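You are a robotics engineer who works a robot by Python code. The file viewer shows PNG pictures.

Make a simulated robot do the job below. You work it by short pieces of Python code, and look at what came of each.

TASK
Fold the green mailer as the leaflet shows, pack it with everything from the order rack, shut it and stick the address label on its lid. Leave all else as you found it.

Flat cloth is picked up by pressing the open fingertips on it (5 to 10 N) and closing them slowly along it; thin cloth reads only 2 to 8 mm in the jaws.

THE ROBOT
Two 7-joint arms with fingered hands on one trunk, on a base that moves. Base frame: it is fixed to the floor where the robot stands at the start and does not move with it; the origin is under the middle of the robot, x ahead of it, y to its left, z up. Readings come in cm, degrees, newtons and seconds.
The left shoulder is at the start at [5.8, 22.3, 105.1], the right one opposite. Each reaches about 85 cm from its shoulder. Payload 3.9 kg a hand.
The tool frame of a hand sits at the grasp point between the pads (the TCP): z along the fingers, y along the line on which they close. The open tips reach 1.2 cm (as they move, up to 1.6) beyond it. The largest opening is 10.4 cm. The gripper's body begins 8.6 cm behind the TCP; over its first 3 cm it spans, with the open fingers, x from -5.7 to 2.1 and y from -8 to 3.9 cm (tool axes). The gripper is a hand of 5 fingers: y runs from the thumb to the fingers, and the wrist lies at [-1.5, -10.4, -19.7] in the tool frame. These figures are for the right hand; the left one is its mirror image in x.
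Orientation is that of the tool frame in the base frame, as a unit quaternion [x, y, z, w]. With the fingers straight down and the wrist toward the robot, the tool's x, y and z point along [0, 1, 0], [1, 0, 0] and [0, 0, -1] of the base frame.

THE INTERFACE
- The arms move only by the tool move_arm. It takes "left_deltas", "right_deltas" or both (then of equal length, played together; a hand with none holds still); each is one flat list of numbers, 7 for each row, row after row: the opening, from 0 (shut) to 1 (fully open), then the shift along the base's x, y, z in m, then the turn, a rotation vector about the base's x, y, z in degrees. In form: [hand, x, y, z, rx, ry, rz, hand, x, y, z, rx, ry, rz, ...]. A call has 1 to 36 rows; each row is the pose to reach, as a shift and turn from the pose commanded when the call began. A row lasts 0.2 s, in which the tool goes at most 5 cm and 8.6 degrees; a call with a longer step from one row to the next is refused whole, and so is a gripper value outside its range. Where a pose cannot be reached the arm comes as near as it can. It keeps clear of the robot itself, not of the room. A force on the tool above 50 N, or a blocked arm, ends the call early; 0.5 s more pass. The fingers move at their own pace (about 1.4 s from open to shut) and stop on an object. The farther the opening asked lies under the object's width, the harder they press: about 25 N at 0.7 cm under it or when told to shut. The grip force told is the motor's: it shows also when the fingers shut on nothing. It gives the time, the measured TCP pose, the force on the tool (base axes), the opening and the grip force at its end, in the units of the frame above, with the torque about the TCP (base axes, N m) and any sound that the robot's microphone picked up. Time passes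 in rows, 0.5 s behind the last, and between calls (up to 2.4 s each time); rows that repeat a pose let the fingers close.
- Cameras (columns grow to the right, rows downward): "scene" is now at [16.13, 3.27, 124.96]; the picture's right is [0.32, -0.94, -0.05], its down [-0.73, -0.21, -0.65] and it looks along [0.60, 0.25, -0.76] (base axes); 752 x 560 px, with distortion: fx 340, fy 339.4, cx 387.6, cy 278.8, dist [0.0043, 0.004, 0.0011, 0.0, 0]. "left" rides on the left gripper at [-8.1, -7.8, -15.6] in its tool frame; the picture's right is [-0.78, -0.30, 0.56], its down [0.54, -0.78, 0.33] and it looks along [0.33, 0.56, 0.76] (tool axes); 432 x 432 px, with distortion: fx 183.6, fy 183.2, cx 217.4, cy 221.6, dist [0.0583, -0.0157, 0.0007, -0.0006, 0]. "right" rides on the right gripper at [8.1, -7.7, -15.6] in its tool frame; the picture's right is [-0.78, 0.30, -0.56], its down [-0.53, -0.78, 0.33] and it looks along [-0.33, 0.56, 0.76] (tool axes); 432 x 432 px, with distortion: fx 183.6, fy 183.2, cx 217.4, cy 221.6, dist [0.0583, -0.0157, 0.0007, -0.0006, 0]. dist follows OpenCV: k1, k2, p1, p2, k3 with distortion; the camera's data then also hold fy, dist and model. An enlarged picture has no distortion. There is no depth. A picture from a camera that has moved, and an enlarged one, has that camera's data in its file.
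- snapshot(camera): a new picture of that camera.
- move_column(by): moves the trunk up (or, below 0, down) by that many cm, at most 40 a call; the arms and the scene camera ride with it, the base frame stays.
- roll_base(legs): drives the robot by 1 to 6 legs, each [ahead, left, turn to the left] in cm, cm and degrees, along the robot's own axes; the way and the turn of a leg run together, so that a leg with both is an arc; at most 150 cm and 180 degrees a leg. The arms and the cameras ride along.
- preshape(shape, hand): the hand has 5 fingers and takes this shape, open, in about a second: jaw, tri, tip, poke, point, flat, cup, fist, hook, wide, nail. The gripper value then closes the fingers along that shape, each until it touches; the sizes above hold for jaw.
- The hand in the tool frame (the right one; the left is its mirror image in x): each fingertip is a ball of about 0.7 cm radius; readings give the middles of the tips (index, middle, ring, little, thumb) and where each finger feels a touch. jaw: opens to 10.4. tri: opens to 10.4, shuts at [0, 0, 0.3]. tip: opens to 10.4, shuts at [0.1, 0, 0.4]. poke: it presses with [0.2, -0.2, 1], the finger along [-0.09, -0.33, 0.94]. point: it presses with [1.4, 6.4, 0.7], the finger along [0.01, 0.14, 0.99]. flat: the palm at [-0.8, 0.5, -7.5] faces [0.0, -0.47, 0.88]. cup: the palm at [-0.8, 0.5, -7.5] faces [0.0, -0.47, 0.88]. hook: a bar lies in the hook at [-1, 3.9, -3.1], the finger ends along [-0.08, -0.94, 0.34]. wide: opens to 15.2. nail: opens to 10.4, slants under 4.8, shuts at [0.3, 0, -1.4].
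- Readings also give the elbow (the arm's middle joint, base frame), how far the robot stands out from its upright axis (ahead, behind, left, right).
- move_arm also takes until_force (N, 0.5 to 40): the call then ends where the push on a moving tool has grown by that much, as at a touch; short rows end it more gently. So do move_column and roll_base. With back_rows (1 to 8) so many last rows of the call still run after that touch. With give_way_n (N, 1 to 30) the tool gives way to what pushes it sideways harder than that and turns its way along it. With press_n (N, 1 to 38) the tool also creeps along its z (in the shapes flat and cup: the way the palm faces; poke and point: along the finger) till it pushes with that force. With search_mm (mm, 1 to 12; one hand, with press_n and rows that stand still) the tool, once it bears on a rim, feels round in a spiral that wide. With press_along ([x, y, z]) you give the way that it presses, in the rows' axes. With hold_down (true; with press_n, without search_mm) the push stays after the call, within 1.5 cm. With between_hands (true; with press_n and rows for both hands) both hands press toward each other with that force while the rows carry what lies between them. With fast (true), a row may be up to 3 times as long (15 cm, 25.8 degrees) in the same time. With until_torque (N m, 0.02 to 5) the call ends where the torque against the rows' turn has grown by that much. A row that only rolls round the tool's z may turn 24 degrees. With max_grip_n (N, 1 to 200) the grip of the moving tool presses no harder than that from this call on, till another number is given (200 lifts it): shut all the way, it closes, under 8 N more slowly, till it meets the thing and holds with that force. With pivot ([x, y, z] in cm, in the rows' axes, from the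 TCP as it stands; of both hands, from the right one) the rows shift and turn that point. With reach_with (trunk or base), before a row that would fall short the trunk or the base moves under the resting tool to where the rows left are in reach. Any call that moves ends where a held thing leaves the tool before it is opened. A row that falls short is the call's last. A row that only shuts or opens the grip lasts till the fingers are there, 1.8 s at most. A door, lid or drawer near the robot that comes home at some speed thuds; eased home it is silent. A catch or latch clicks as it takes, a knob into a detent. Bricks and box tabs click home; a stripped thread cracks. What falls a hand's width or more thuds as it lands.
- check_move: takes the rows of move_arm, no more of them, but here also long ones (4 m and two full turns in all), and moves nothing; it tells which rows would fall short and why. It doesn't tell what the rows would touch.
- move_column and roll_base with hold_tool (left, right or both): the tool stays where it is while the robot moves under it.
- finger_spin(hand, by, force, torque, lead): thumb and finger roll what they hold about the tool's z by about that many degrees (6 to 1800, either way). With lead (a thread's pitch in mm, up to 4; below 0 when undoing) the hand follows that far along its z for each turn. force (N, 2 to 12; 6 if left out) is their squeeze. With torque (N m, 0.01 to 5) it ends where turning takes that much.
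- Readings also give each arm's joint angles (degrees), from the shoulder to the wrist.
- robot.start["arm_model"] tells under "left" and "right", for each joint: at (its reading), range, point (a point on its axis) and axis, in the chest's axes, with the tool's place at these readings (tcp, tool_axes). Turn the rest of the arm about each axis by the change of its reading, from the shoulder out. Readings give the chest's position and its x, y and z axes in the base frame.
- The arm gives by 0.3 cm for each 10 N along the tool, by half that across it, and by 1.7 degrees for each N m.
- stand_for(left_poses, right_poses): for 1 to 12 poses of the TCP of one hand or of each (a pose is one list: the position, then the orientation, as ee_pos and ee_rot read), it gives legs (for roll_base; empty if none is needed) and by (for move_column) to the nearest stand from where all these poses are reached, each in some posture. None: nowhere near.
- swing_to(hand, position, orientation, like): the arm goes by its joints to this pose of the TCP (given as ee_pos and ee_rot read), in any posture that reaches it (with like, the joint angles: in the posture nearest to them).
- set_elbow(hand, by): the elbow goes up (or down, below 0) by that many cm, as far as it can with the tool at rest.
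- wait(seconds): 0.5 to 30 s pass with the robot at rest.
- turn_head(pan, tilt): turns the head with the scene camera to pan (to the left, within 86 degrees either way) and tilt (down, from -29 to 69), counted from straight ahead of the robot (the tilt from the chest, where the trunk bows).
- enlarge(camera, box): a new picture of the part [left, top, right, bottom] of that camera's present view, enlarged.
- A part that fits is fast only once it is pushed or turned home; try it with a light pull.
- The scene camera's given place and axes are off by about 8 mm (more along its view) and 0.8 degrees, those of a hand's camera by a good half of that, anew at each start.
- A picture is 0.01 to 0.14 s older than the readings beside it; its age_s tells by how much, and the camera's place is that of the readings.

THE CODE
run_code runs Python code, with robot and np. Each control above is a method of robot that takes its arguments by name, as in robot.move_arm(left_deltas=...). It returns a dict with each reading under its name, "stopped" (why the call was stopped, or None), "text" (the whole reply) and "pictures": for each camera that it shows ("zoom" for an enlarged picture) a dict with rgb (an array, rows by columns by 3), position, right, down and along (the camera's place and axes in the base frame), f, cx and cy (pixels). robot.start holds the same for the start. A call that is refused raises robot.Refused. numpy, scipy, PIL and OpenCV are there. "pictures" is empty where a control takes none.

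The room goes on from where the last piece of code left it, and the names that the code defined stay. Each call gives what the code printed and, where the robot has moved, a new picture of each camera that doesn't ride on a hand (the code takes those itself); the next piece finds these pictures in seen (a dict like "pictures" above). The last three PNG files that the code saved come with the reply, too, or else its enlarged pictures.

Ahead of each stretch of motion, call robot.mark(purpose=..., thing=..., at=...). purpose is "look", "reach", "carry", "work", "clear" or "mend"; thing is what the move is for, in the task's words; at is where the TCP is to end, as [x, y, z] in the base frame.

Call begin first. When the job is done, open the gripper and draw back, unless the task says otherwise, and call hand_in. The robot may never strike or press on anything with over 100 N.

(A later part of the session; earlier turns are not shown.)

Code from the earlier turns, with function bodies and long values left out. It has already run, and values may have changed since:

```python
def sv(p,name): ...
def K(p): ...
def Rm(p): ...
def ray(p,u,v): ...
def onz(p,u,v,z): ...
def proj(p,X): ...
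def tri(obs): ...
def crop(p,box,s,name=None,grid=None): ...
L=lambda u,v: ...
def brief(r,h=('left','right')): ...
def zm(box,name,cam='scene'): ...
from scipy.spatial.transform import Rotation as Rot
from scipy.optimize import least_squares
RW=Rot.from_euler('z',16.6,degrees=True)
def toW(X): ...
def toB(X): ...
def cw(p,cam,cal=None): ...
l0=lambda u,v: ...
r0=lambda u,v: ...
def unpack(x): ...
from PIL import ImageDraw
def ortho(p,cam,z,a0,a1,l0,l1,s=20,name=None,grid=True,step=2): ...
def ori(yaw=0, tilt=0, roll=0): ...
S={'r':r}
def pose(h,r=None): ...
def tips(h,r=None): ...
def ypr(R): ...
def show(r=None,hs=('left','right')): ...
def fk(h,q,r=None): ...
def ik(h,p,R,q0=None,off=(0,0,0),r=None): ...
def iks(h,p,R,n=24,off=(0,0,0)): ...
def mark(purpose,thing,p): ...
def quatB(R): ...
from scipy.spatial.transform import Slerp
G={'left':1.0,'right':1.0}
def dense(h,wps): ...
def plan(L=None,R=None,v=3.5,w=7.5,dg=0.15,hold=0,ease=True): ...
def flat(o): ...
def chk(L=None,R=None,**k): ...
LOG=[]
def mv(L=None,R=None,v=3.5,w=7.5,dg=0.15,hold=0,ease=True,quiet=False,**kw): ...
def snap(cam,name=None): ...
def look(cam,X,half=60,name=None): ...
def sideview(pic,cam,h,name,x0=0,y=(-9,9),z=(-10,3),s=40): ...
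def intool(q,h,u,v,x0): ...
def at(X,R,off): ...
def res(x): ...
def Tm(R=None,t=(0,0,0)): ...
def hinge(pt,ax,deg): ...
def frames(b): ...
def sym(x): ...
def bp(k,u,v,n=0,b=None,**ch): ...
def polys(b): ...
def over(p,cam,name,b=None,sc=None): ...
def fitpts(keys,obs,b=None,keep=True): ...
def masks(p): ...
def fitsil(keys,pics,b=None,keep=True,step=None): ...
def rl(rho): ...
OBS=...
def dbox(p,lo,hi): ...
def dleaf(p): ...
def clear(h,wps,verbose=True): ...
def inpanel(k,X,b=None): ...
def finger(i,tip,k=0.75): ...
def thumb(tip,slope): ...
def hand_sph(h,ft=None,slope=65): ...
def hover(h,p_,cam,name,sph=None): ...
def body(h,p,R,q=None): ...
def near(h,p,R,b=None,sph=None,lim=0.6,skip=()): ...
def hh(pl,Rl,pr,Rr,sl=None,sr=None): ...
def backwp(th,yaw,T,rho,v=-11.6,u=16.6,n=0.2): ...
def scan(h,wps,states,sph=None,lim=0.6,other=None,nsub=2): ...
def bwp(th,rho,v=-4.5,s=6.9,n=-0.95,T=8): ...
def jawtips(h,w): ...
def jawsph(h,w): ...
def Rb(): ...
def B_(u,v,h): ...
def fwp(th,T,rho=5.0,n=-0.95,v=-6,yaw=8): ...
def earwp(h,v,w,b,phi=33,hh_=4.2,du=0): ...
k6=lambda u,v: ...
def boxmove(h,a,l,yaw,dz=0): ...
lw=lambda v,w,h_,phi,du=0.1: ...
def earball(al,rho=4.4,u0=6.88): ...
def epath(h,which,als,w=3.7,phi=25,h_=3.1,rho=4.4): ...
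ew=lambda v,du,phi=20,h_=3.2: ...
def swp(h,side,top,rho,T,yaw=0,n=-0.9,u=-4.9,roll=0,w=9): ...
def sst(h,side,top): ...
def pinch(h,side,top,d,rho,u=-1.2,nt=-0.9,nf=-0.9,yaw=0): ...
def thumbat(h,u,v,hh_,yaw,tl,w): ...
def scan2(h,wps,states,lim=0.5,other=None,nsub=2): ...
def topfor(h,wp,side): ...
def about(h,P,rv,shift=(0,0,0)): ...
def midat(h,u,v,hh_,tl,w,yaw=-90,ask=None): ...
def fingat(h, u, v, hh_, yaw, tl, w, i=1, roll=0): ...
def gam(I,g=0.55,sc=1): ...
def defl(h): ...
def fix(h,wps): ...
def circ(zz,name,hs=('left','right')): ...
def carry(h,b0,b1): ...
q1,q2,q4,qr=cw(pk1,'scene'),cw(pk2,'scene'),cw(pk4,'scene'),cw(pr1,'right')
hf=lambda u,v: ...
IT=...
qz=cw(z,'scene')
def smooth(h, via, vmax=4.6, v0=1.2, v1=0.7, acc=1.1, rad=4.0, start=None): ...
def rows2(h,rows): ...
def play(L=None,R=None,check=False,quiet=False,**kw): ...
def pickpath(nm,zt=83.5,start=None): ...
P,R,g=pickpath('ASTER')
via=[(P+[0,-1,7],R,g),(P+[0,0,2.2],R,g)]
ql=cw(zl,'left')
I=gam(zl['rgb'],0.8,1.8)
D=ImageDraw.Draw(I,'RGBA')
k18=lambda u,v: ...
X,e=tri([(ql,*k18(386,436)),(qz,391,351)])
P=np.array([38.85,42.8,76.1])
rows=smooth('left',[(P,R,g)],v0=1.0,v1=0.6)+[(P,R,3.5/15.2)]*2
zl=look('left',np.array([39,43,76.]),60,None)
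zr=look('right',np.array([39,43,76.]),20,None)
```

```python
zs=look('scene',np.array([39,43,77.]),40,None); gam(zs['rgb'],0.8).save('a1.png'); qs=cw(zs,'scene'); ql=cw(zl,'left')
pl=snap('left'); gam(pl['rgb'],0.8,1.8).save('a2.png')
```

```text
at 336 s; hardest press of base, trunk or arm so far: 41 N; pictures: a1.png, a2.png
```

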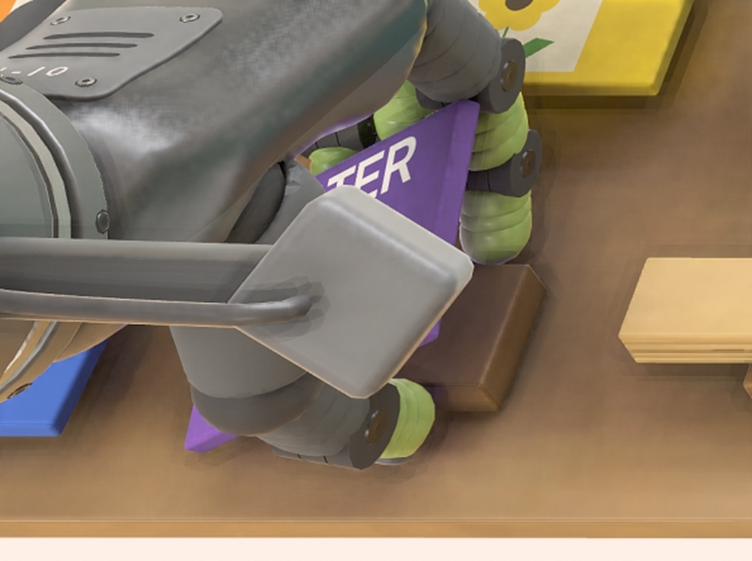

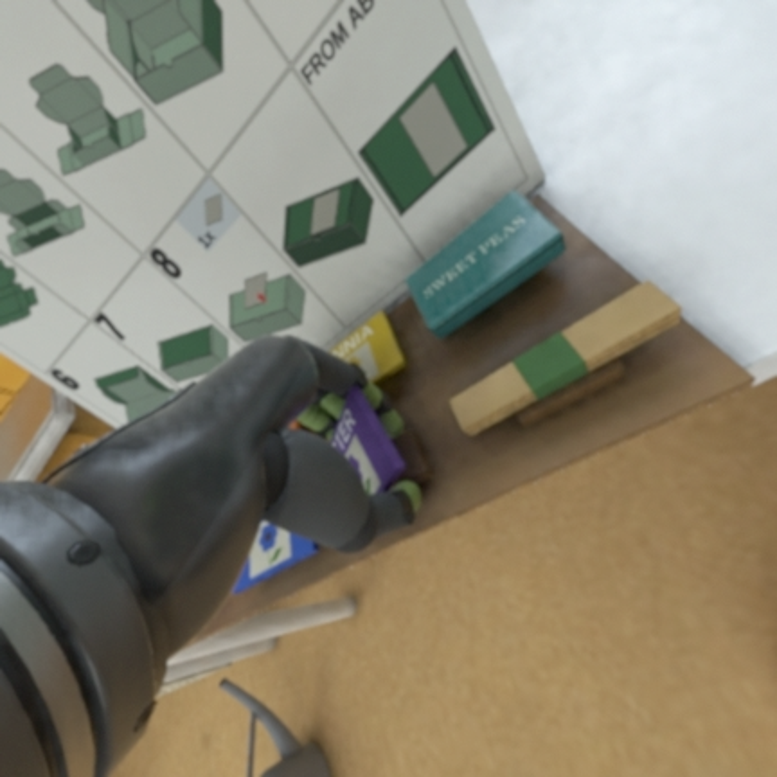

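```python
ob=[(ql,(2.45,-3.65,.27),k18(268,124)),(ql,(-2.45,-3.65,.27),k18(440,408)),(ql,(0.85,-1.85,.27),k18(280,300)),(ql,(-2.15,-1.85,.27),k18(372,475)),(qs,(2.45,-3.65,.27),(458,101)),(qs,(-2.45,3.65,.27),(186,443)),(qs,(-2.45,-3.65,-.27),(437,338))]
def f(x): Rr=Rot.from_rotvec(x[3:],degrees=True); return np.concatenate([proj(q_,x[:3]+Rr.apply(c))[0]-px for q_,c,px in ob])
s=least_squares(f,[39,44,77.5,-20,-10,0],loss='soft_l1'); Rp=Rot.from_rotvec(s.x[3:],degrees=True); print(s.x.round(1),s.fun.round())
for c in((2.45,-3.7,0),(2.45,3.7,0),(-2.45,3.7,0),(-2.45,-3.7,0)): print((s.x[:3]+Rp.apply(c)).round(2))
print([onz(qs,*px,75.5).round(2) for px in((528,265),(482,388))])
```

```text
[ 39.   43.8  77.6 -33.  -10.1   6. ] [ 1. -0.  0.  6.  2. -5.  5. -3. -4. -0. -1.  0. -1. -1.]
[41.58 41.11 79.92]
[41.22 47.28 75.85]
[36.42 46.56 75.18]
[36.78 40.39 79.25]
[array([40.28, 40.94, 75.5 ]), array([37.48, 40.9 , 75.5 ])]
at 336 s; hardest press of base, trunk or arm so far: 41 N; pictures: none, as the robot has not moved
```

```python
CMD={'left':(np.array([39.05,42.7,75.78]),pose('left')[1]),'right':pose('right')}
def rows2(h,rows):
    p0,R0_=CMD[h]; return np.array([[g,*(RW.apply(p-p0)/100),*RW.apply((R*R0_.inv()).as_rotvec(degrees=True))] for p,R,g in rows])
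_play=play
def play(L=None,R=None,check=False,**kw):
    r=_play(L,R,check=check,**kw)
    if r is not None:
        for k,x in(('left',L),('right',R)):
            if x:
                CMD[k]=pose(k) if (r['stopped'] or kw.get('press_n')) else (np.array(x[-1][0]),x[-1][1])
                d=pose(k)[0]-CMD[k][0]
                if np.linalg.norm(d)>0.2: print('  off',k,d.round(2))
    return r
def st0(h): return (*CMD[h],G[h])
T6=np.array([[-0.58,3.9,0.37],[1.15,3.88,0.34],[2.84,3.9,-0.02],[4.3,4.1,-1.24],[0,-3.95,0.25]])
for ro in(-6,0,6): print(ro,ori(0,1,ro).apply(T6)[:,2].round(2))
RG=ori(0.4,1,5.5); print(RG.apply(T6).round(2))
```

```text
-6 [-0.24 -0.39 -0.21  0.86 -0.32]
0 [-0.3  -0.27  0.09  1.31 -0.32]
6 [-0.36 -0.15  0.38  1.75 -0.32]
[[ 3.91 -0.51 -0.36]
 [ 3.88  1.2  -0.16]
 [ 3.87  2.85  0.36]
 [ 4.04  4.19  1.72]
 [-3.95 -0.   -0.32]]
at 336 s; hardest press of base, trunk or arm so far: 41 N; pictures: none, as the robot has not moved
```

```python
RG=ori(0.4,1,-4.5)
p0,R0c=CMD['left']
rows=[(p0,R0c,w/15.2) for w in (4.0,4.5,5.0,5.5,6.0,6.5)]+smooth('left',[(np.array([38.9,42.75,76.13]),RG,6.5/15.2)],start=(p0,R0c,6.5/15.2),vmax=1.5,v0=0.5,v1=0.4,acc=0.3)
mark('mend','ASTER seed packet: let it settle and grip anew',rows[-1][0])
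r=play(L=rows)
def lookitem(nm,name='a1.png',half=60):
    a,l,zc_,w=IT[nm]; zl=look('left',np.array([a,l,zc_]),half,None); ql=cw(zl,'left'); I=gam(zl['rgb'],0.8,1.8); D=ImageDraw.Draw(I,'RGBA'); hl={'tin':3.9,'bundle':4.8}.get(nm,3.7); ht={'tin':.65,'bundle':.58}.get(nm,.27)
    uv=[tuple((proj(ql,np.array([a+da*w/2,l+dl_*hl,zc_+ht]))[0]+.5)*1.8) for da,dl_ in((-1,-1),(-1,1),(1,1),(1,-1))]; D.line(uv+uv[:1],fill='red')
    for x in tips('left'):
        u,v=proj(ql,x)[0]*1.8; rr=1.8*0.7*ql['f']/((x-ql['position'])@ql['along']); D.ellipse([u-rr,v-rr,u+rr,v+rr],outline=(255,255,0,160))
    I.save(name); return ql
ql=lookitem('ASTER'); print(tips('left').round(2))
zs=look('scene',np.array([39,43,76.]),40,None); gam(zs['rgb'],0.8).save('a2.png'); qs=cw(zs,'scene')
```

```text
t=339.7 stopped=None
 left: p [39.04 42.75 76.19] ytr [-0.05  1.04 -4.65] F [-0.3  0.4  0.9] w 6.62 g 0.1 q [79.3, 72.8, -119.9, 104.2, 23.4, -25.8, 80.8] el [  9.05  58.89 114.93]
   left joints allow a turn about the tool's z of : [20.0, -140.0]
   hardest press of base, trunk or arm so far : 41 N
[[42.98 42.09 75.94]
 [42.95 43.79 75.76]
 [43.03 45.4  76.05]
 [43.17 47.1  77.13]
 [35.08 42.82 75.78]]
at 340 s; hardest press of base, trunk or arm so far: 41 N; pictures: scene, a1.png, a2.png
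```

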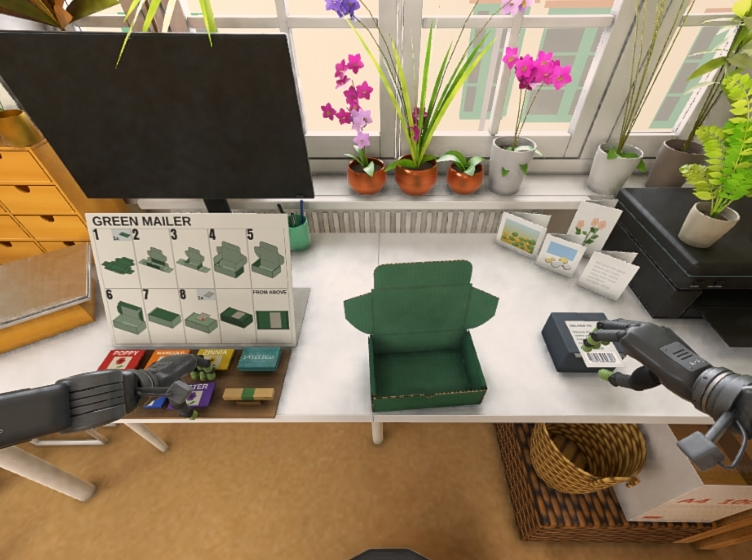

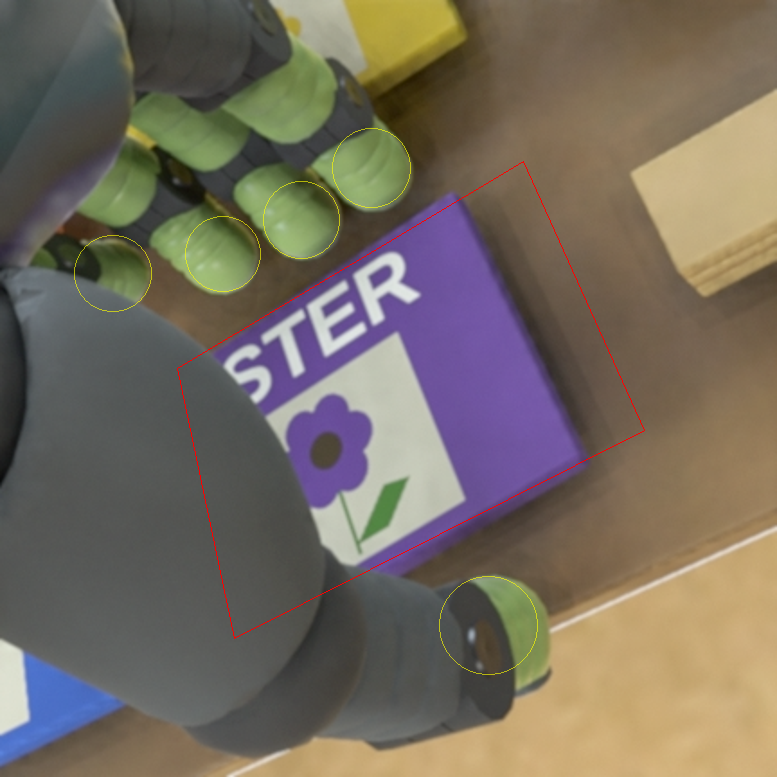

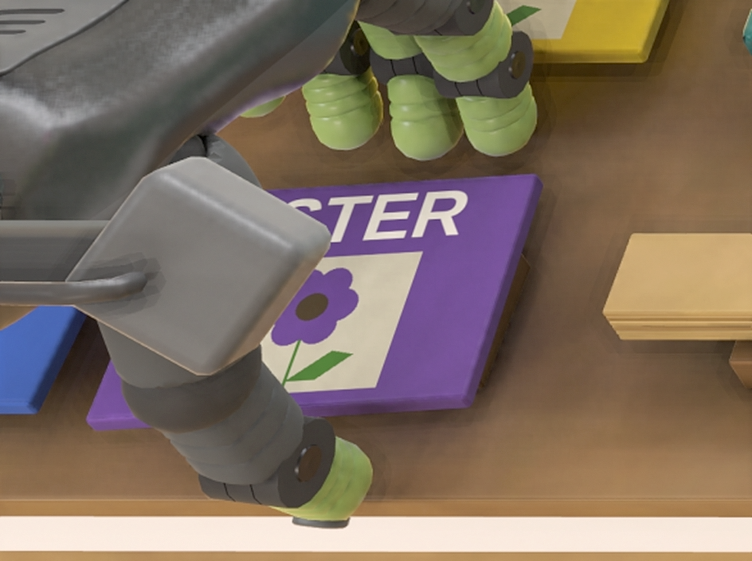

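```python
X,e=tri([(ql,*k18(325,451)),(qs,311,307)]); print(X.round(2),e,onz(ql,*k18(325,451),76.05).round(2))
P=np.array([38.85,43.8,76.1])
rows=[(P+[0,-0.4,0],RG,6.2/15.2),(P,RG,5.7/15.2),(P,RG,4.5/15.2),(P,RG,4.5/15.2)]
mark('reach','ASTER seed packet',P)
r=play(L=rows,max_grip_n=10)
ql=lookitem('ASTER'); print(tips('left').round(2))
```

```text
[39.5  45.47 74.12] [array([ 0.1, -0.9]), array([-1.1,  1.2])] [38.57 44.47 76.05]
t=341.8 stopped=None
 left: p [38.93 43.84 76.07] ytr [-0.05  0.97 -4.56] F [-0.23 -0.77  0.2 ] w 4.63 g 5.1 q [79.6, 73.6, -120.4, 103.1, 24.4, -24.1, 79.3] el [  8.48  58.89 115.16]
   left_mean force : [-0.12, 0.04, -0.1]
   left_touch : [[-0.57, 2.61, 0.41], [1.09, 2.39, 0.38], [2.72, 2.39, 0.07], None, [-0.03, -2.62, 0.29]]
   right_mean force : [-0.01, 0.09, -0.06]
   left joints allow a turn about the tool's z of : [20.0, -140.0]
   hardest press of base, trunk or arm so far : 41 N
[[41.89 43.18 75.79]
 [41.87 44.84 75.66]
 [41.96 46.52 75.94]
 [41.56 48.14 76.93]
 [35.81 43.79 75.64]]
at 342 s; hardest press of base, trunk or arm so far: 41 N; pictures: scene, a1.png
```

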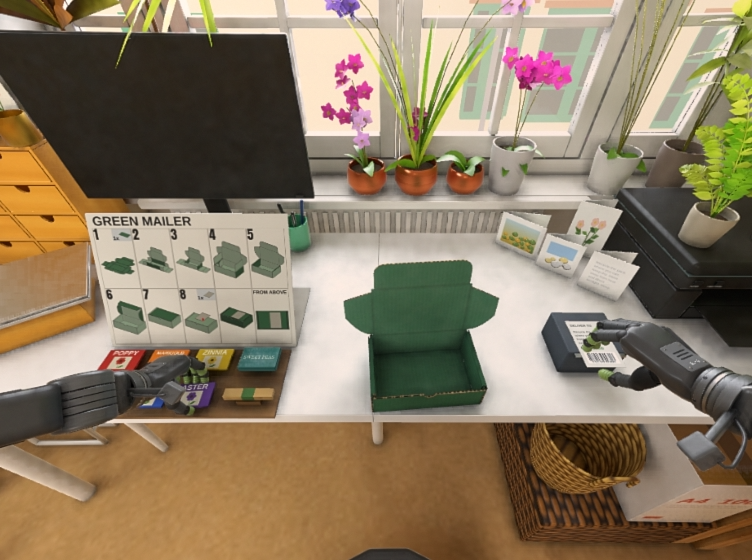

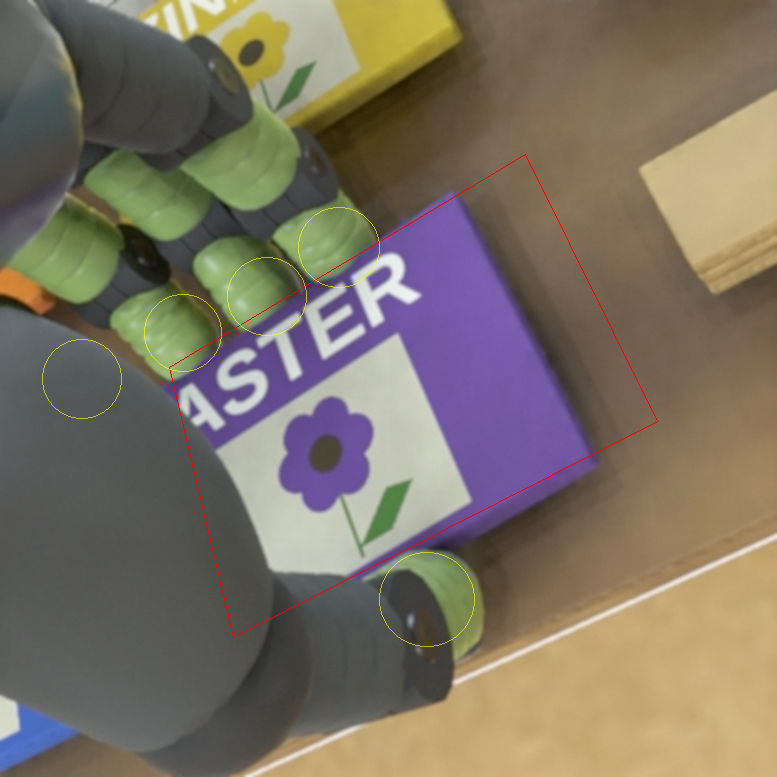

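```python
def scanrows(h,rows,b=None,other=None,lim=0.6,every=1):
    q=np.array(S['r'][h+'_joint angles']); worst=(99,); wo=(99,); msgs=[]
    for i,(p,R,g) in enumerate(rows):
        q,e,_=ik(h,p,R,q)
        if e>.3: msgs.append(f'{i}:E{e:.1f}')
        if i%every: continue
        sph=jawsph(h,g*15.2)
        for nme,c,r_ in body(h,p,R,q)+[(n,p+R.apply(c),r_) for n,c,r_ in sph]:
            for o,(lo,hi) in OBS.items():
                if o=='rack' and nme[:3] in('ind','mid','rin','lit','thu'): continue
                if o=='table' and nme[:3] in('ind','mid','rin','lit','thu'): continue
                worst=min(worst,(round(float(dbox(c,lo,hi)-r_),1),nme,o,i))
            worst=min(worst,(round(float(dleaf(c)-r_),1),nme,'leaflet',i))
        if other: wo=min(wo,hh(*other,p,R,None,sph) if h=='right' else hh(p,R,*other,sph,None))
        n_=near(h,p,R,b,sph,lim)
        if n_: msgs.append(f'{i}: {n_}')
    print(len(rows),'rows; worst',worst,wo,'q',q.round()); [print('   ',m_) for m_ in msgs]
def placerows(v,H,w,xoff=0.55,u=-0.15,hz=0.75,op=1.25):
    p0,R0c,g0=st0('left'); Rp_=Rb()*ori(0,1,-4.5); T=B_(u,v-xoff,max(1.2,H+hz))
    rows=smooth('left',[(np.array([p0[0]-0.3,p0[1]-1,84.5]),R0c,g0),(B_(u,v-xoff,11),Rp_,g0),(T,Rp_,g0)],start=(p0,R0c,g0),rad=3.5,v0=0.8,v1=0.5,acc=1.0)
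    return rows+[(T,Rp_,(w+op)/15.2)]*1,T
rows,T=placerows(-4.2,0,4.7)
scanrows('left',rows,other=pose('right')); play(L=rows,check=True)
```

```text
20 rows; worst (4.9, 'palm', 'rack', 0) (8.3, 'cam', 'index1') q [  71.   -4. -109.   73.   32.  -68.  106.]
    17: middletip/base:0.5in
    18: middletip/base:-0.0in thumbtip/base:0.1in indextip/base:0.2in ringtip/base:0.2in middletip/table:0.2 thumbtip/table:0.3 middle/base:0.4in indextip/table:0.4 ringtip/table:0.4
    19: middletip/base:-0.0in thumbtip/base:0.1in indextip/base:0.2in ringtip/base:0.2in middletip/table:0.2 thumbtip/table:0.3 indextip/table:0.4 ringtip/table:0.4 middle/base:0.5in
20 rows: every row is in reach
left
at 342 s; hardest press of base, trunk or arm so far: 41 N; pictures: scene
```

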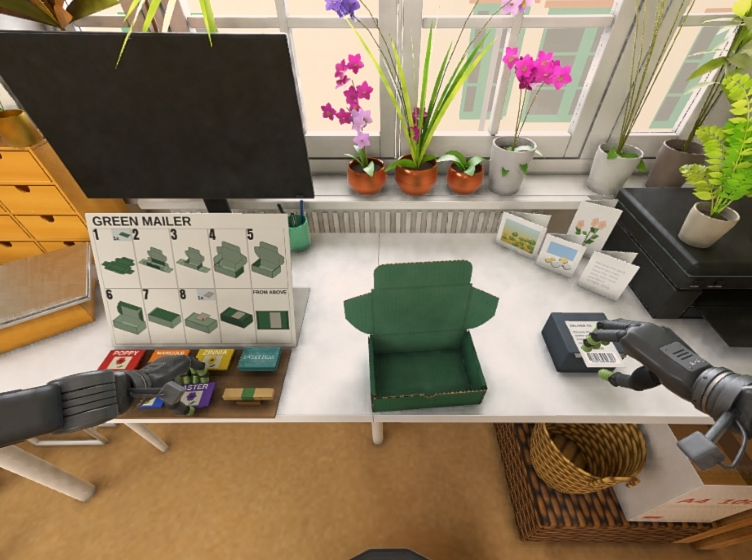

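```python
def placerows(v,H,w,xoff=0.55,u=-0.15,hz=0.8,op=1.25):
    p0,R0c,g0=st0('left'); Rp_=Rb()*ori(0,1,-4.5); T=B_(u,v-xoff,max(1.4,H+hz))
    rows=smooth('left',[(np.array([p0[0]-0.3,p0[1]-1,84.5]),R0c,g0),(B_(u,v-xoff,11),Rp_,g0),(T,Rp_,g0)],start=(p0,R0c,g0),rad=3.5,v0=0.8,v1=0.4,acc=0.95)
    return rows+[(T,Rp_,(w+op)/15.2)],T
rows,T=placerows(-4.2,0,4.7)
mark('carry','ASTER seed packet into the mailer',T)
r=play(L=rows)
zl=look('left',B_(0,-3,0.5),80,None); gam(zl['rgb'],0.7,1.6).save('a1.png')
```

```text
t=347.5 stopped=None
 left: p [43.59 -6.55 75.17] ytr [ 3.84  1.14 -4.65] F [ 0.5  -0.77  0.3 ] w 5.81 g 0.0 q [62.1, -1.9, -96.5, 74.3, 22.9, -73.4, 96.8] el [ 26.61  25.05 101.84]
   left joints allow a turn about the tool's z of : [60.0, -40.0]
   hardest press of base, trunk or arm so far : 41 N
  off left [-0.16 -0.15  0.07]
at 348 s; hardest press of base, trunk or arm so far: 41 N; pictures: scene, a1.png
```

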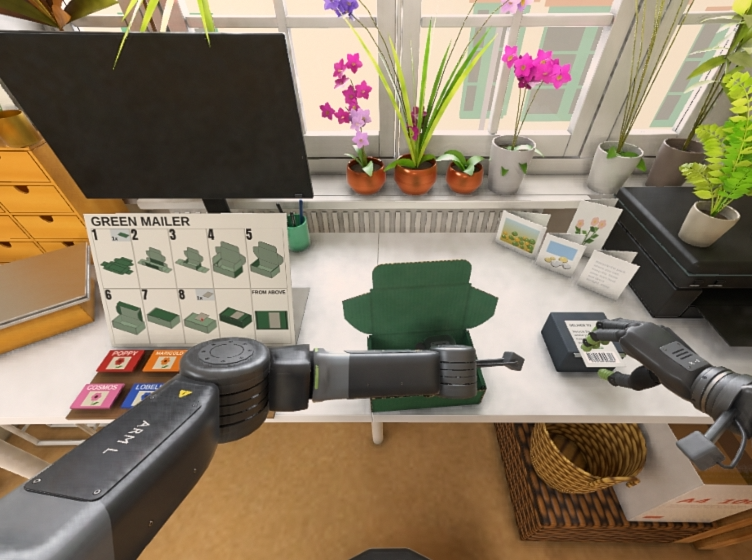

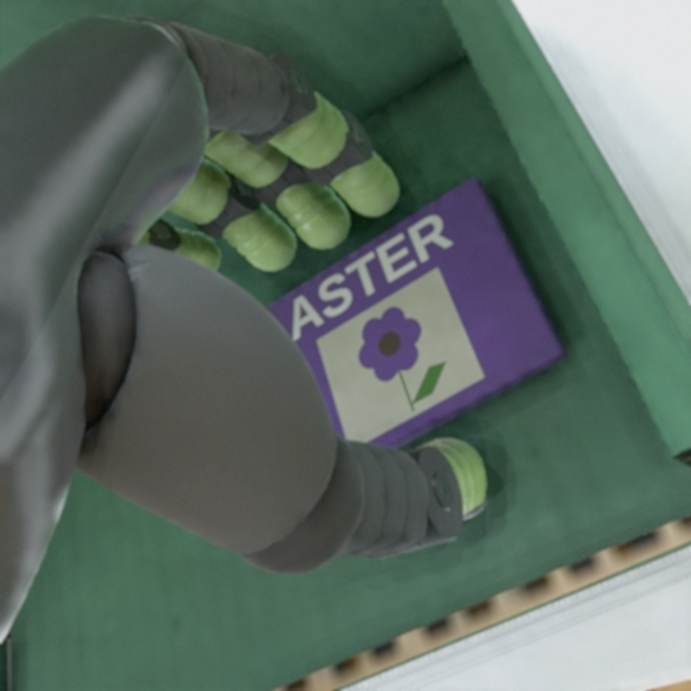

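```python
IT.update(LOBELIA=(38.95,53.0,75.8,4.9),COSMOS=(39.05,62.65,75.8,4.9),ZINNIA=(46.8,43.2,75.8,4.9),MARIGOLD=(46.9,52.8,75.8,4.9),POPPY=(47.0,62.45,75.8,4.9),tin=(46.85,33.0,76.15,5.1))
def pickrows(nm,xoff=0.55):
    a,l,zc_,w=IT[nm]; p0,R0c,g0=st0('left'); g=(w+1.4)/15.2; P=np.array([a,l-xoff,zc_+0.3]); via=[(np.array([p0[0]-0.3,p0[1],84.7]),R0c,g0)]
    if a>44: via.append((np.array([43,max(20,l-14),85]),RG,g))
    via+=[(np.array([a-0.2,l-xoff,83.5]),RG,g),(P,RG,g)]
    return smooth('left',via,start=(p0,R0c,g0),rad=3.5,v0=1.0,v1=0.35,acc=0.95),P
def pick(nm,label,ask):
    rows,P=pickrows(nm); scanrows('left',rows,every=2,lim=0.3)
    mark('reach',label,P); r=play(L=rows,quiet=True); assert not r['stopped'],r['stopped']
    d=pose('left')[0]-P; print('at',nm,d.round(2)); assert abs(d[2])<0.3 and np.linalg.norm(d)<0.5
    r=play(L=[(P,RG,ask/15.2)]*2,max_grip_n=10,quiet=True); print('w',r['left_width'],'g',r['left_grasp_force'],r['left_touch'])
    return r
r=pick('LOBELIA','LOBELIA seed packet',4.5); ql=lookitem('LOBELIA')
```

```text
21 rows; worst (4.1, 'palm', 'rack', 20) (99,) q [  64.   79. -101.   91.   61.  -15.   36.]
  off left [0.03 0.27 0.17]
at LOBELIA [0.03 0.27 0.17]
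  off left [0.04 0.27 0.16]
w 4.67 g 5.1 [[-0.62, 2.42, 0.36], [1.1, 2.41, 0.29], [2.8, 2.31, 0.05], None, [0.06, -2.76, 0.34]]
at 355 s; hardest press of base, trunk or arm so far: 41 N; pictures: scene, a1.png
```

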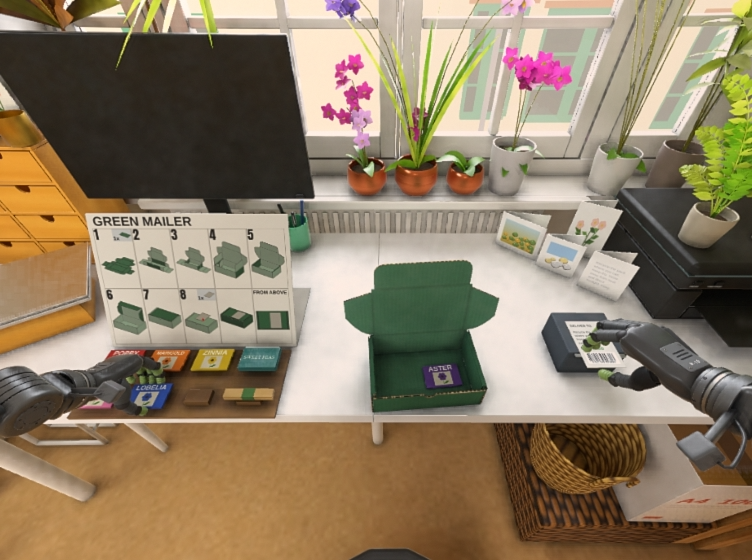

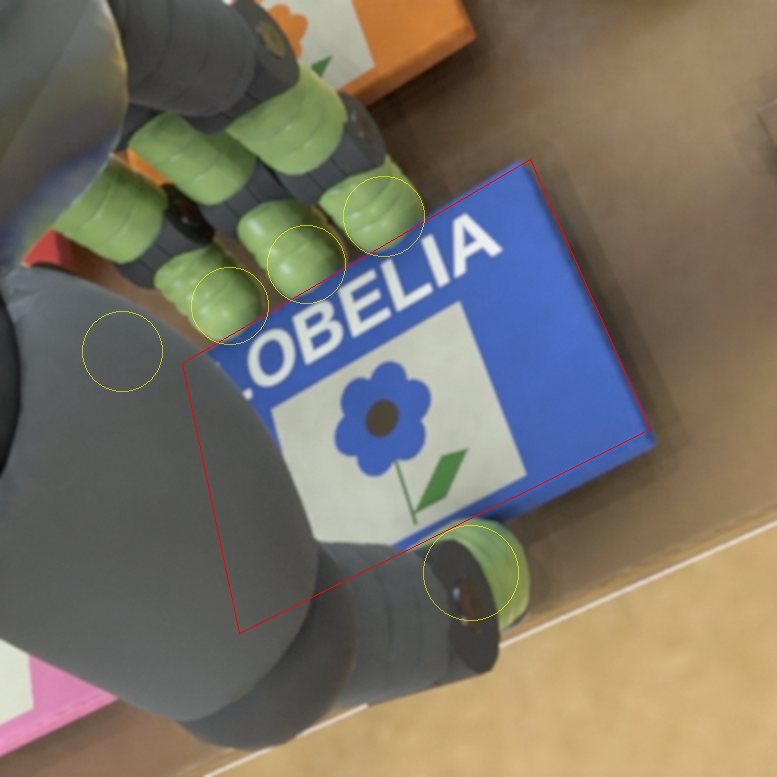

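```python
def place(label,v,H,w=4.7,**k):
    rows,T=placerows(v,H,w,**k); scanrows('left',rows,every=2,lim=0.2,other=pose('right'))
    mark('carry',label+' into the mailer',T); r=play(L=rows,quiet=True); print('placed',label,r['stopped'],r['left_width'],r['left_touch'] if 'left_touch' in r else '',r.get('heard',''))
    return r
r=place('LOBELIA seed packet',-4.2,0.6); assert not r['stopped']
zl=look('left',B_(0,-3,0.5),80,None); gam(zl['rgb'],0.7,1.3).save('a2.png')
r=pick('COSMOS','COSMOS seed packet',4.5); ql=lookitem('COSMOS')
```

```text
22 rows; worst (4.9, 'palm', 'rack', 0) (8.4, 'cam', 'index2') q [ 61.  -3. -95.  73.  22. -73.  95.]
    20: middletip/base:0.2in
  off left [ 0.1  -0.26 -0.02]
placed LOBELIA seed packet None 6.2 [None, [1.44, 3.77, 1.21], None, None, [0.58, -4.36, 1.09]] 
23 rows; worst (4.1, 'palm', 'rack', 22) (99,) q [ 53.  79. -89.  72. 125. -18. -33.]
Traceback (most recent call last):
  File "code185", line 7, in <module>
    r=pick('COSMOS','COSMOS seed packet',4.5); ql=lookitem('COSMOS')
  File "code184", line 9, in pick
    mark('reach',label,P); r=play(L=rows,quiet=True); assert not r['stopped'],r['stopped']
                                                             ^^^^^^^^^^^^^^^^
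AssertionError: stopped in row 5 (left hand): the held thing left the tool; the commanded pose is now the measured one
at 362 s; hardest press of base, trunk or arm so far: 41 N; pictures: scene, a2.png
```

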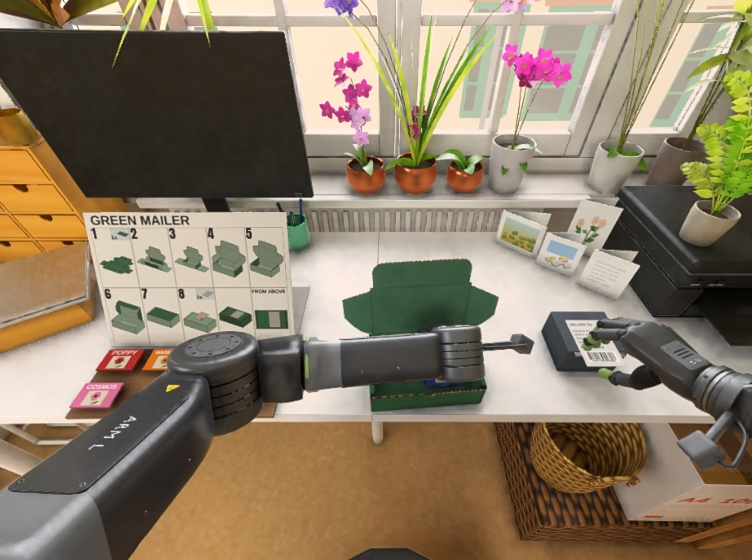

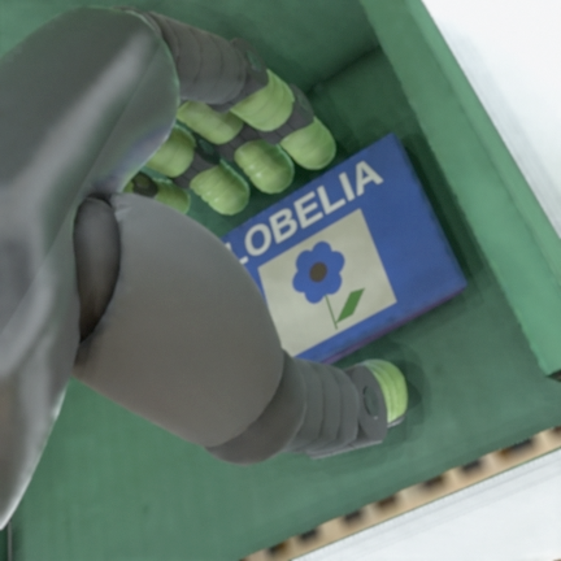

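```python
print(pose('left')[0],G['left']); G['left']=5.95/15.2
r=pick('COSMOS','COSMOS seed packet',4.5); ql=lookitem('COSMOS')
```

```text
[43.63 -6.48 80.02] 0.4144736842105264
22 rows; worst (4.5, 'palm', 'rack', 20) (99,) q [ 52.  79. -87.  72. 125. -18. -32.]
at COSMOS [-0.03  0.15 -0.08]
w 4.57 g 6.4 [[-0.57, 2.49, 0.43], [1.08, 2.41, 0.37], [2.84, 2.48, 0.09], None, [0.01, -2.56, 0.25]]
at 368 s; hardest press of base, trunk or arm so far: 41 N; pictures: scene, a1.png
```

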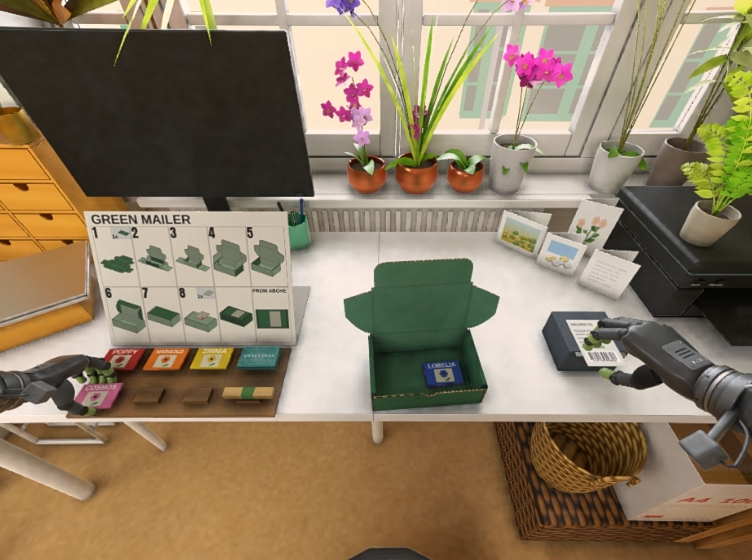

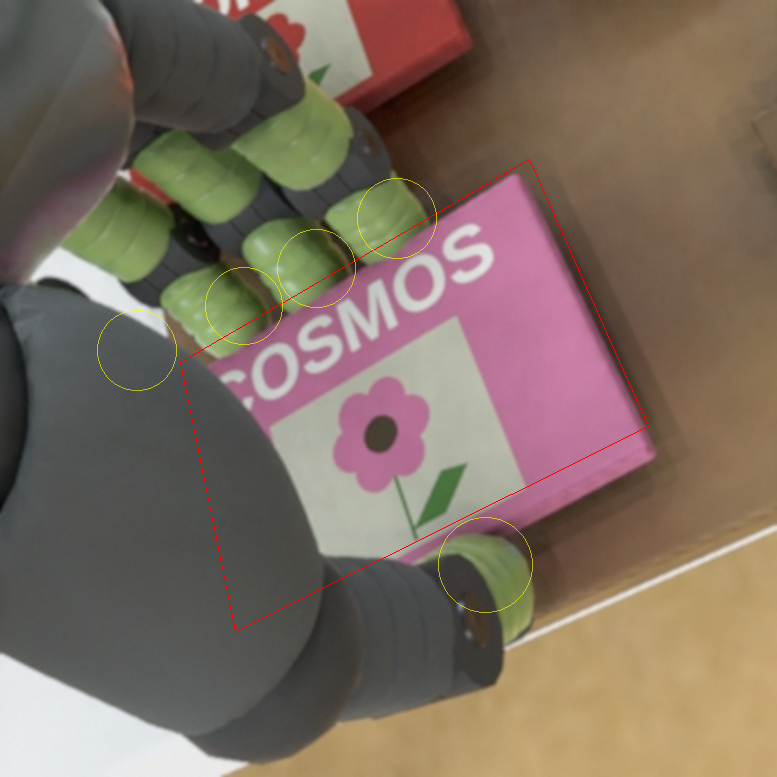

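```python
print(S['r']['left_joint angles'])
def placerows(v,H,w,xoff=0.55,u=-0.15,hz=0.8,op=1.25):
    p0,R0c,g0=st0('left'); Rp_=Rb()*ori(0,1,-4.5); T=B_(u,v-xoff,max(1.6,H+hz)); via=[(np.array([p0[0]-0.3,p0[1]-1,84.5]),R0c,g0)]
    if p0[0]>44: via.append((np.array([43,max(20,p0[1]-16),85]),R0c,g0))
    rows=smooth('left',via+[(B_(u,v-xoff,11),Rp_,g0),(T,Rp_,g0)],start=(p0,R0c,g0),rad=3.5,v0=0.8,v1=0.4,acc=0.95)
    return rows+[(T,Rp_,(w+op)/15.2)],T
r=place('COSMOS seed packet',-4.2,1.15); assert not r['stopped']
zl=look('left',B_(0,-3,0.5),80,None); gam(zl['rgb'],0.7,1.3).save('a2.png')
rows,P=pickrows('ZINNIA'); scanrows('left',rows,lim=0.4); print(OBS)
```

```text
[56.7, 79.7, -92.3, 73.1, 124.9, -17.8, -31.5]
24 rows; worst (4.9, 'palm', 'rack', 0) (8.4, 'cam', 'index1') q [ 60.  -2. -93.  74.  21. -75.  94.]
  off left [-0.13  0.18 -0.07]
placed COSMOS seed packet None 5.83  
19 rows; worst (0.5, 'middle2', 'leaflet', 18) (99,) q [ 62.  64. -92.  88.  47. -28.  52.]
{'table': ((35.4, -150, 71), (100, 170, 73.5)), 'dispenser': ((44.6, -43.2, 73.5), (55.6, -31, 80.5)), 'label': ((41.2, -41.3, 80), (53, -33, 81.2)), 'rack': ((35.4, 26.5, 73.5), (51, 73, 77.8)), 'printer': ((52, -110, 73.5), (95, -58, 90)), 'cards': ((68, -62, 73.5), (95, -28, 88)), 'monitor': ((75, 22, 95), (85, 85, 135))}
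at 374 s; hardest press of base, trunk or arm so far: 41 N; pictures: scene, a2.png
```

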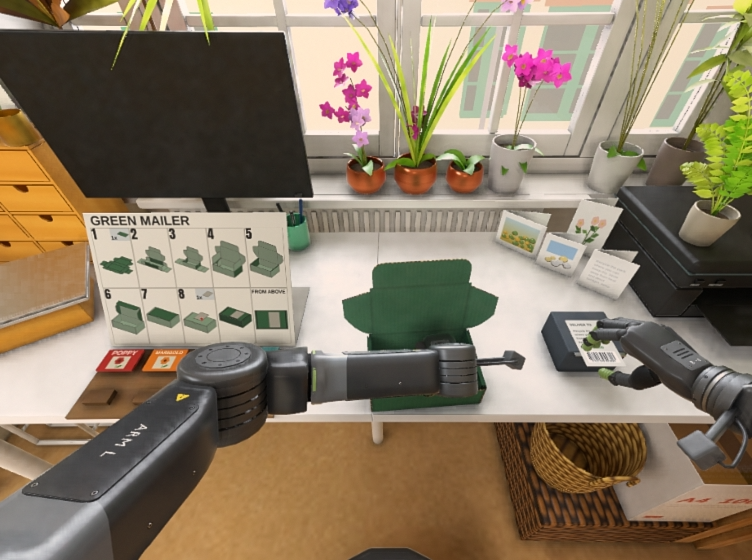

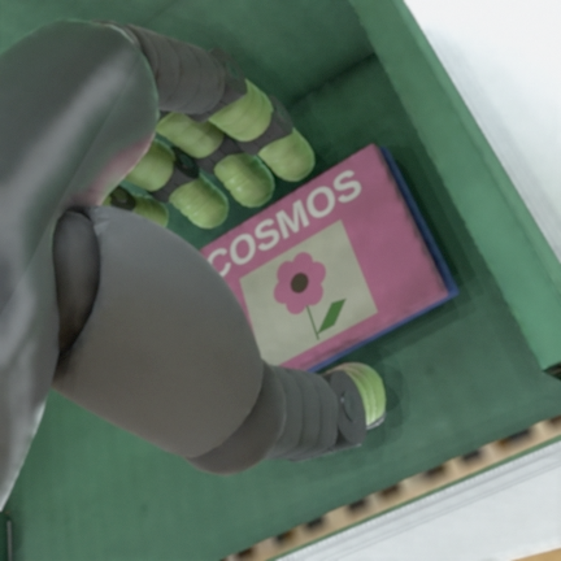

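```python
qp=cw(pl,'left'); Xs=[]
for k,a_,b_,c_ in(('TL',(360,151),(613,67),None),('TR',(456,48),(711,68),None),('BR',(494,128),(716,124),(708,178)),('BL',(402,213),(612,124),(558,87)),('8',(166,264),(386,17),None),('7',(110,326),(272,17),None),('6',(66,380),(162,17),None),('corner',(543,188),(741,176),(700,287))):
    o=[(qp,*k18(*a_)),(q4,*b_)]+([(q2,*c_)] if c_ else []); X,e=tri(o); Xs.append(X); print(k,X.round(2),np.array(e).round().tolist())
Xs=np.array(Xs); c=np.linalg.lstsq(np.c_[np.ones(len(Xs)),Xs[:,1]-43,Xs[:,2]-78],Xs[:,0],rcond=None)[0]; print(c)
p,R,g=rows[-1]
for n,cc,r_ in jawsph('left',6.3):
    x=p+R.apply(cc); d=((c[0]+c[1]*(x[1]-43)+c[2]*(x[2]-78))-x[0])/np.hypot(1,c[2])-r_
    if d<1.5: print(n,x.round(1),round(d,2))
```

```text
TL [56.1  34.92 81.38] [[1.0, 0.0], [-1.0, -1.0]]
TR [56.02 27.78 81.34] [[1.0, 0.0], [-1.0, -1.0]]
BR [53.78 27.81 77.57] [[2.0, 1.0], [-1.0, -1.0], [0.0, -2.0]]
BL [53.41 34.91 78.01] [[0.0, -0.0], [3.0, 0.0], [-5.0, -4.0]]
8 [57.89 50.62 84.89] [[1.0, -0.0], [-2.0, 0.0]]
7 [57.8  58.46 85.07] [[0.0, -0.0], [-0.0, 0.0]]
6 [58.03 66.62 84.85] [[0.0, -0.0], [-1.0, 0.0]]
corner [52.26 26.67 72.97] [[0.0, -0.0], [-0.0, -1.0], [-1.0, 2.0]]
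[54.34  0.01  0.48]
index2 [51.6 42.1 77.5] 1.41
index2 [51.3 42.1 76.9] 1.48
middle1 [52.  43.9 78.1] 1.3
middle2 [52.  43.9 77.3] 1.03
middle2 [51.5 43.8 76.7] 1.21
middle2 [51.1 43.8 76.1] 1.39
at 374 s; hardest press of base, trunk or arm so far: 41 N; pictures: none, as the robot has not moved
```

```python
r=pick('ZINNIA','ZINNIA seed packet',4.5); ql=lookitem('ZINNIA')
```

```text
19 rows; worst (0.5, 'middle2', 'leaflet', 18) (99,) q [ 62.  64. -92.  88.  47. -28.  52.]
  off left [-0.23  0.3  -0.02]
at ZINNIA [-0.23  0.3  -0.02]
  off left [-0.23  0.3  -0.01]
w 4.61 g 5.1 [[-0.51, 2.57, 0.41], [1.12, 2.4, 0.39], [2.79, 2.37, 0.02], None, [-0.03, -2.62, 0.27]]
at 380 s; hardest press of base, trunk or arm so far: 41 N; pictures: scene, a1.png
```

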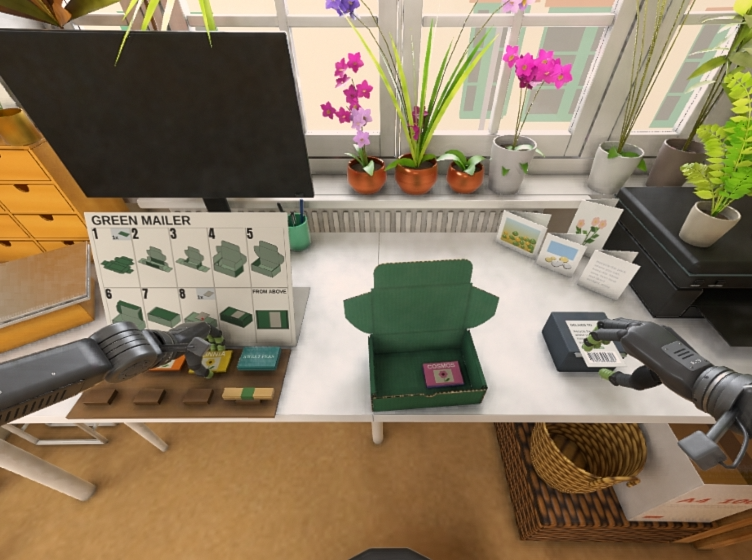

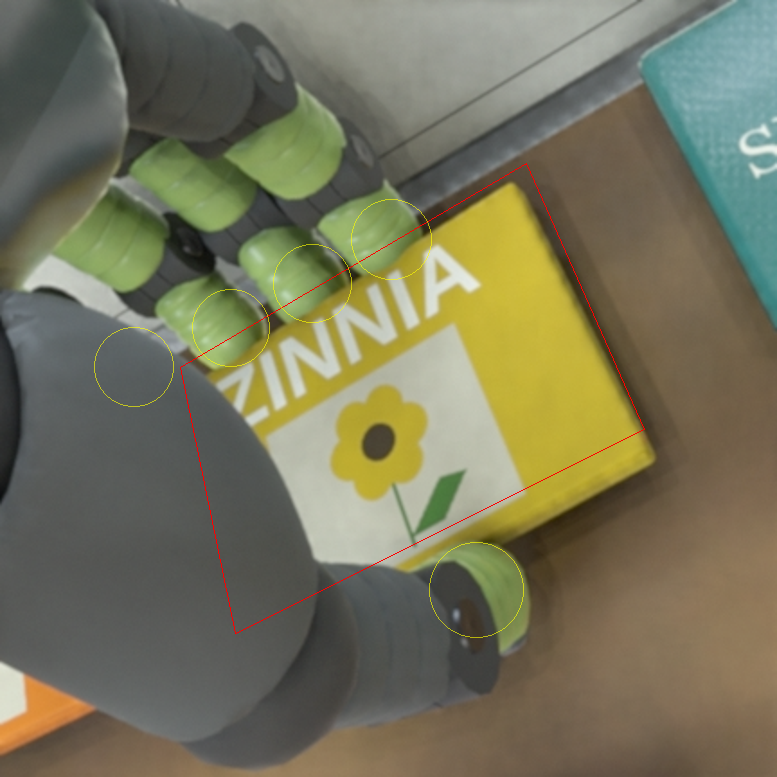

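```python
r=place('ZINNIA seed packet',-4.2,1.7); assert not r['stopped']
zl=look('left',B_(0,-3,0.5),80,None); gam(zl['rgb'],0.7,1.3).save('a2.png')
r=pick('MARIGOLD','MARIGOLD seed packet',4.5); ql=lookitem('MARIGOLD')
rows,T=placerows(4.2,0,4.7); scanrows('left',rows,lim=0.6)
```

```text
20 rows; worst (1.4, 'middle2', 'leaflet', 0) (8.5, 'cam', 'index1') q [ 61.  -2. -93.  75.  21. -76.  94.]
  off left [-0.19  0.11 -0.07]
placed ZINNIA seed packet None 5.88  
21 rows; worst (0.4, 'middle2', 'leaflet', 20) (99,) q [ 63.  68. -93.  76.  81. -20.  16.]
  off left [-0.39  0.39  0.  ]
at MARIGOLD [-0.39  0.39  0.  ]
Traceback (most recent call last):
  File "code190", line 3, in <module>
    r=pick('MARIGOLD','MARIGOLD seed packet',4.5); ql=lookitem('MARIGOLD')
  File "code184", line 10, in pick
    d=pose('left')[0]-P; print('at',nm,d.round(2)); assert abs(d[2])<0.3 and np.linalg.norm(d)<0.5
                                                           ^^^^^^^^^^^^^^^^^^^^^^^^^^^^^^^^^^^^^^^
AssertionError
at 391 s; hardest press of base, trunk or arm so far: 41 N; pictures: scene, a2.png
```

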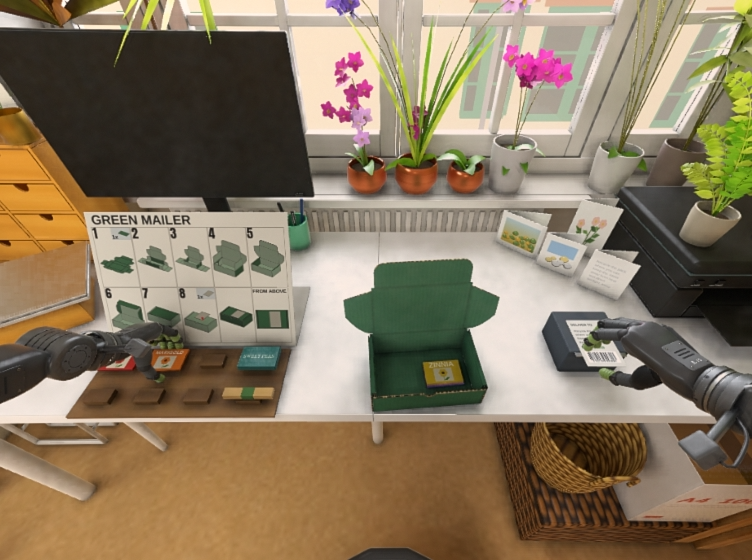

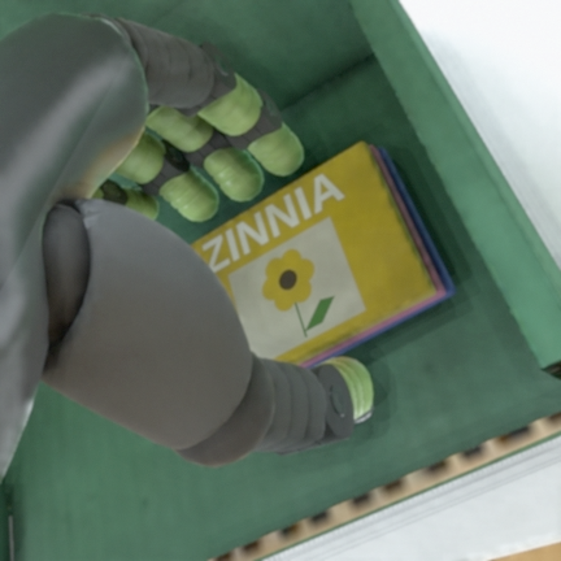

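```python
print(S['r'].get('left_touch'),S['r']['left_wrist_force']); CMD['left']=(pose('left')[0]+[0.1,-0.1,0],CMD['left'][1])
a,l,zc_,w=IT['MARIGOLD']; P=np.array([a-0.1,l-0.55,zc_+0.3])
r=play(L=[(P,RG,6.0/15.2),(P,RG,4.5/15.2),(P,RG,4.5/15.2)],max_grip_n=10); ql=lookitem('MARIGOLD')
rows,T=placerows(4.2,0,4.7); scanrows('left',rows,lim=0.6)
```

```text
None [0.4, -0.1, 0.5]
t=393.2 stopped=None
 left: p [46.82 52.07 75.96] ytr [ 0.31  1.26 -4.78] F [-0.41  0.02  0.1 ] w 4.55 g 1.0 q [64.0, 68.2, -94.6, 76.6, 78.7, -19.9, 18.2] el [ 10.4   57.62 111.86]
   left_mean force : [0.14, -0.02, 0.05]
   left_touch : [None, None, [2.69, 2.5, -0.08], None, [0.17, -2.65, 0.23]]
   right_mean force : [-0.25, 0.05, 0.15]
   left joints allow a turn about the tool's z of : [0.0, 0.0]
   hardest press of base, trunk or arm so far : 41 N
  off left [ 0.02 -0.18 -0.14]
20 rows; worst (1.4, 'middle2', 'leaflet', 0) (99,) q [ 60.  13. -94.  89.  20. -75.  95.]
    18: middletip/base:0.4in thumbtip/base:0.5in indextip/base:0.6in middletip/table:0.6
    19: middletip/base:0.4in thumbtip/base:0.5in indextip/base:0.6in middletip/table:0.6
at 393 s; hardest press of base, trunk or arm so far: 41 N; pictures: scene, a1.png
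```

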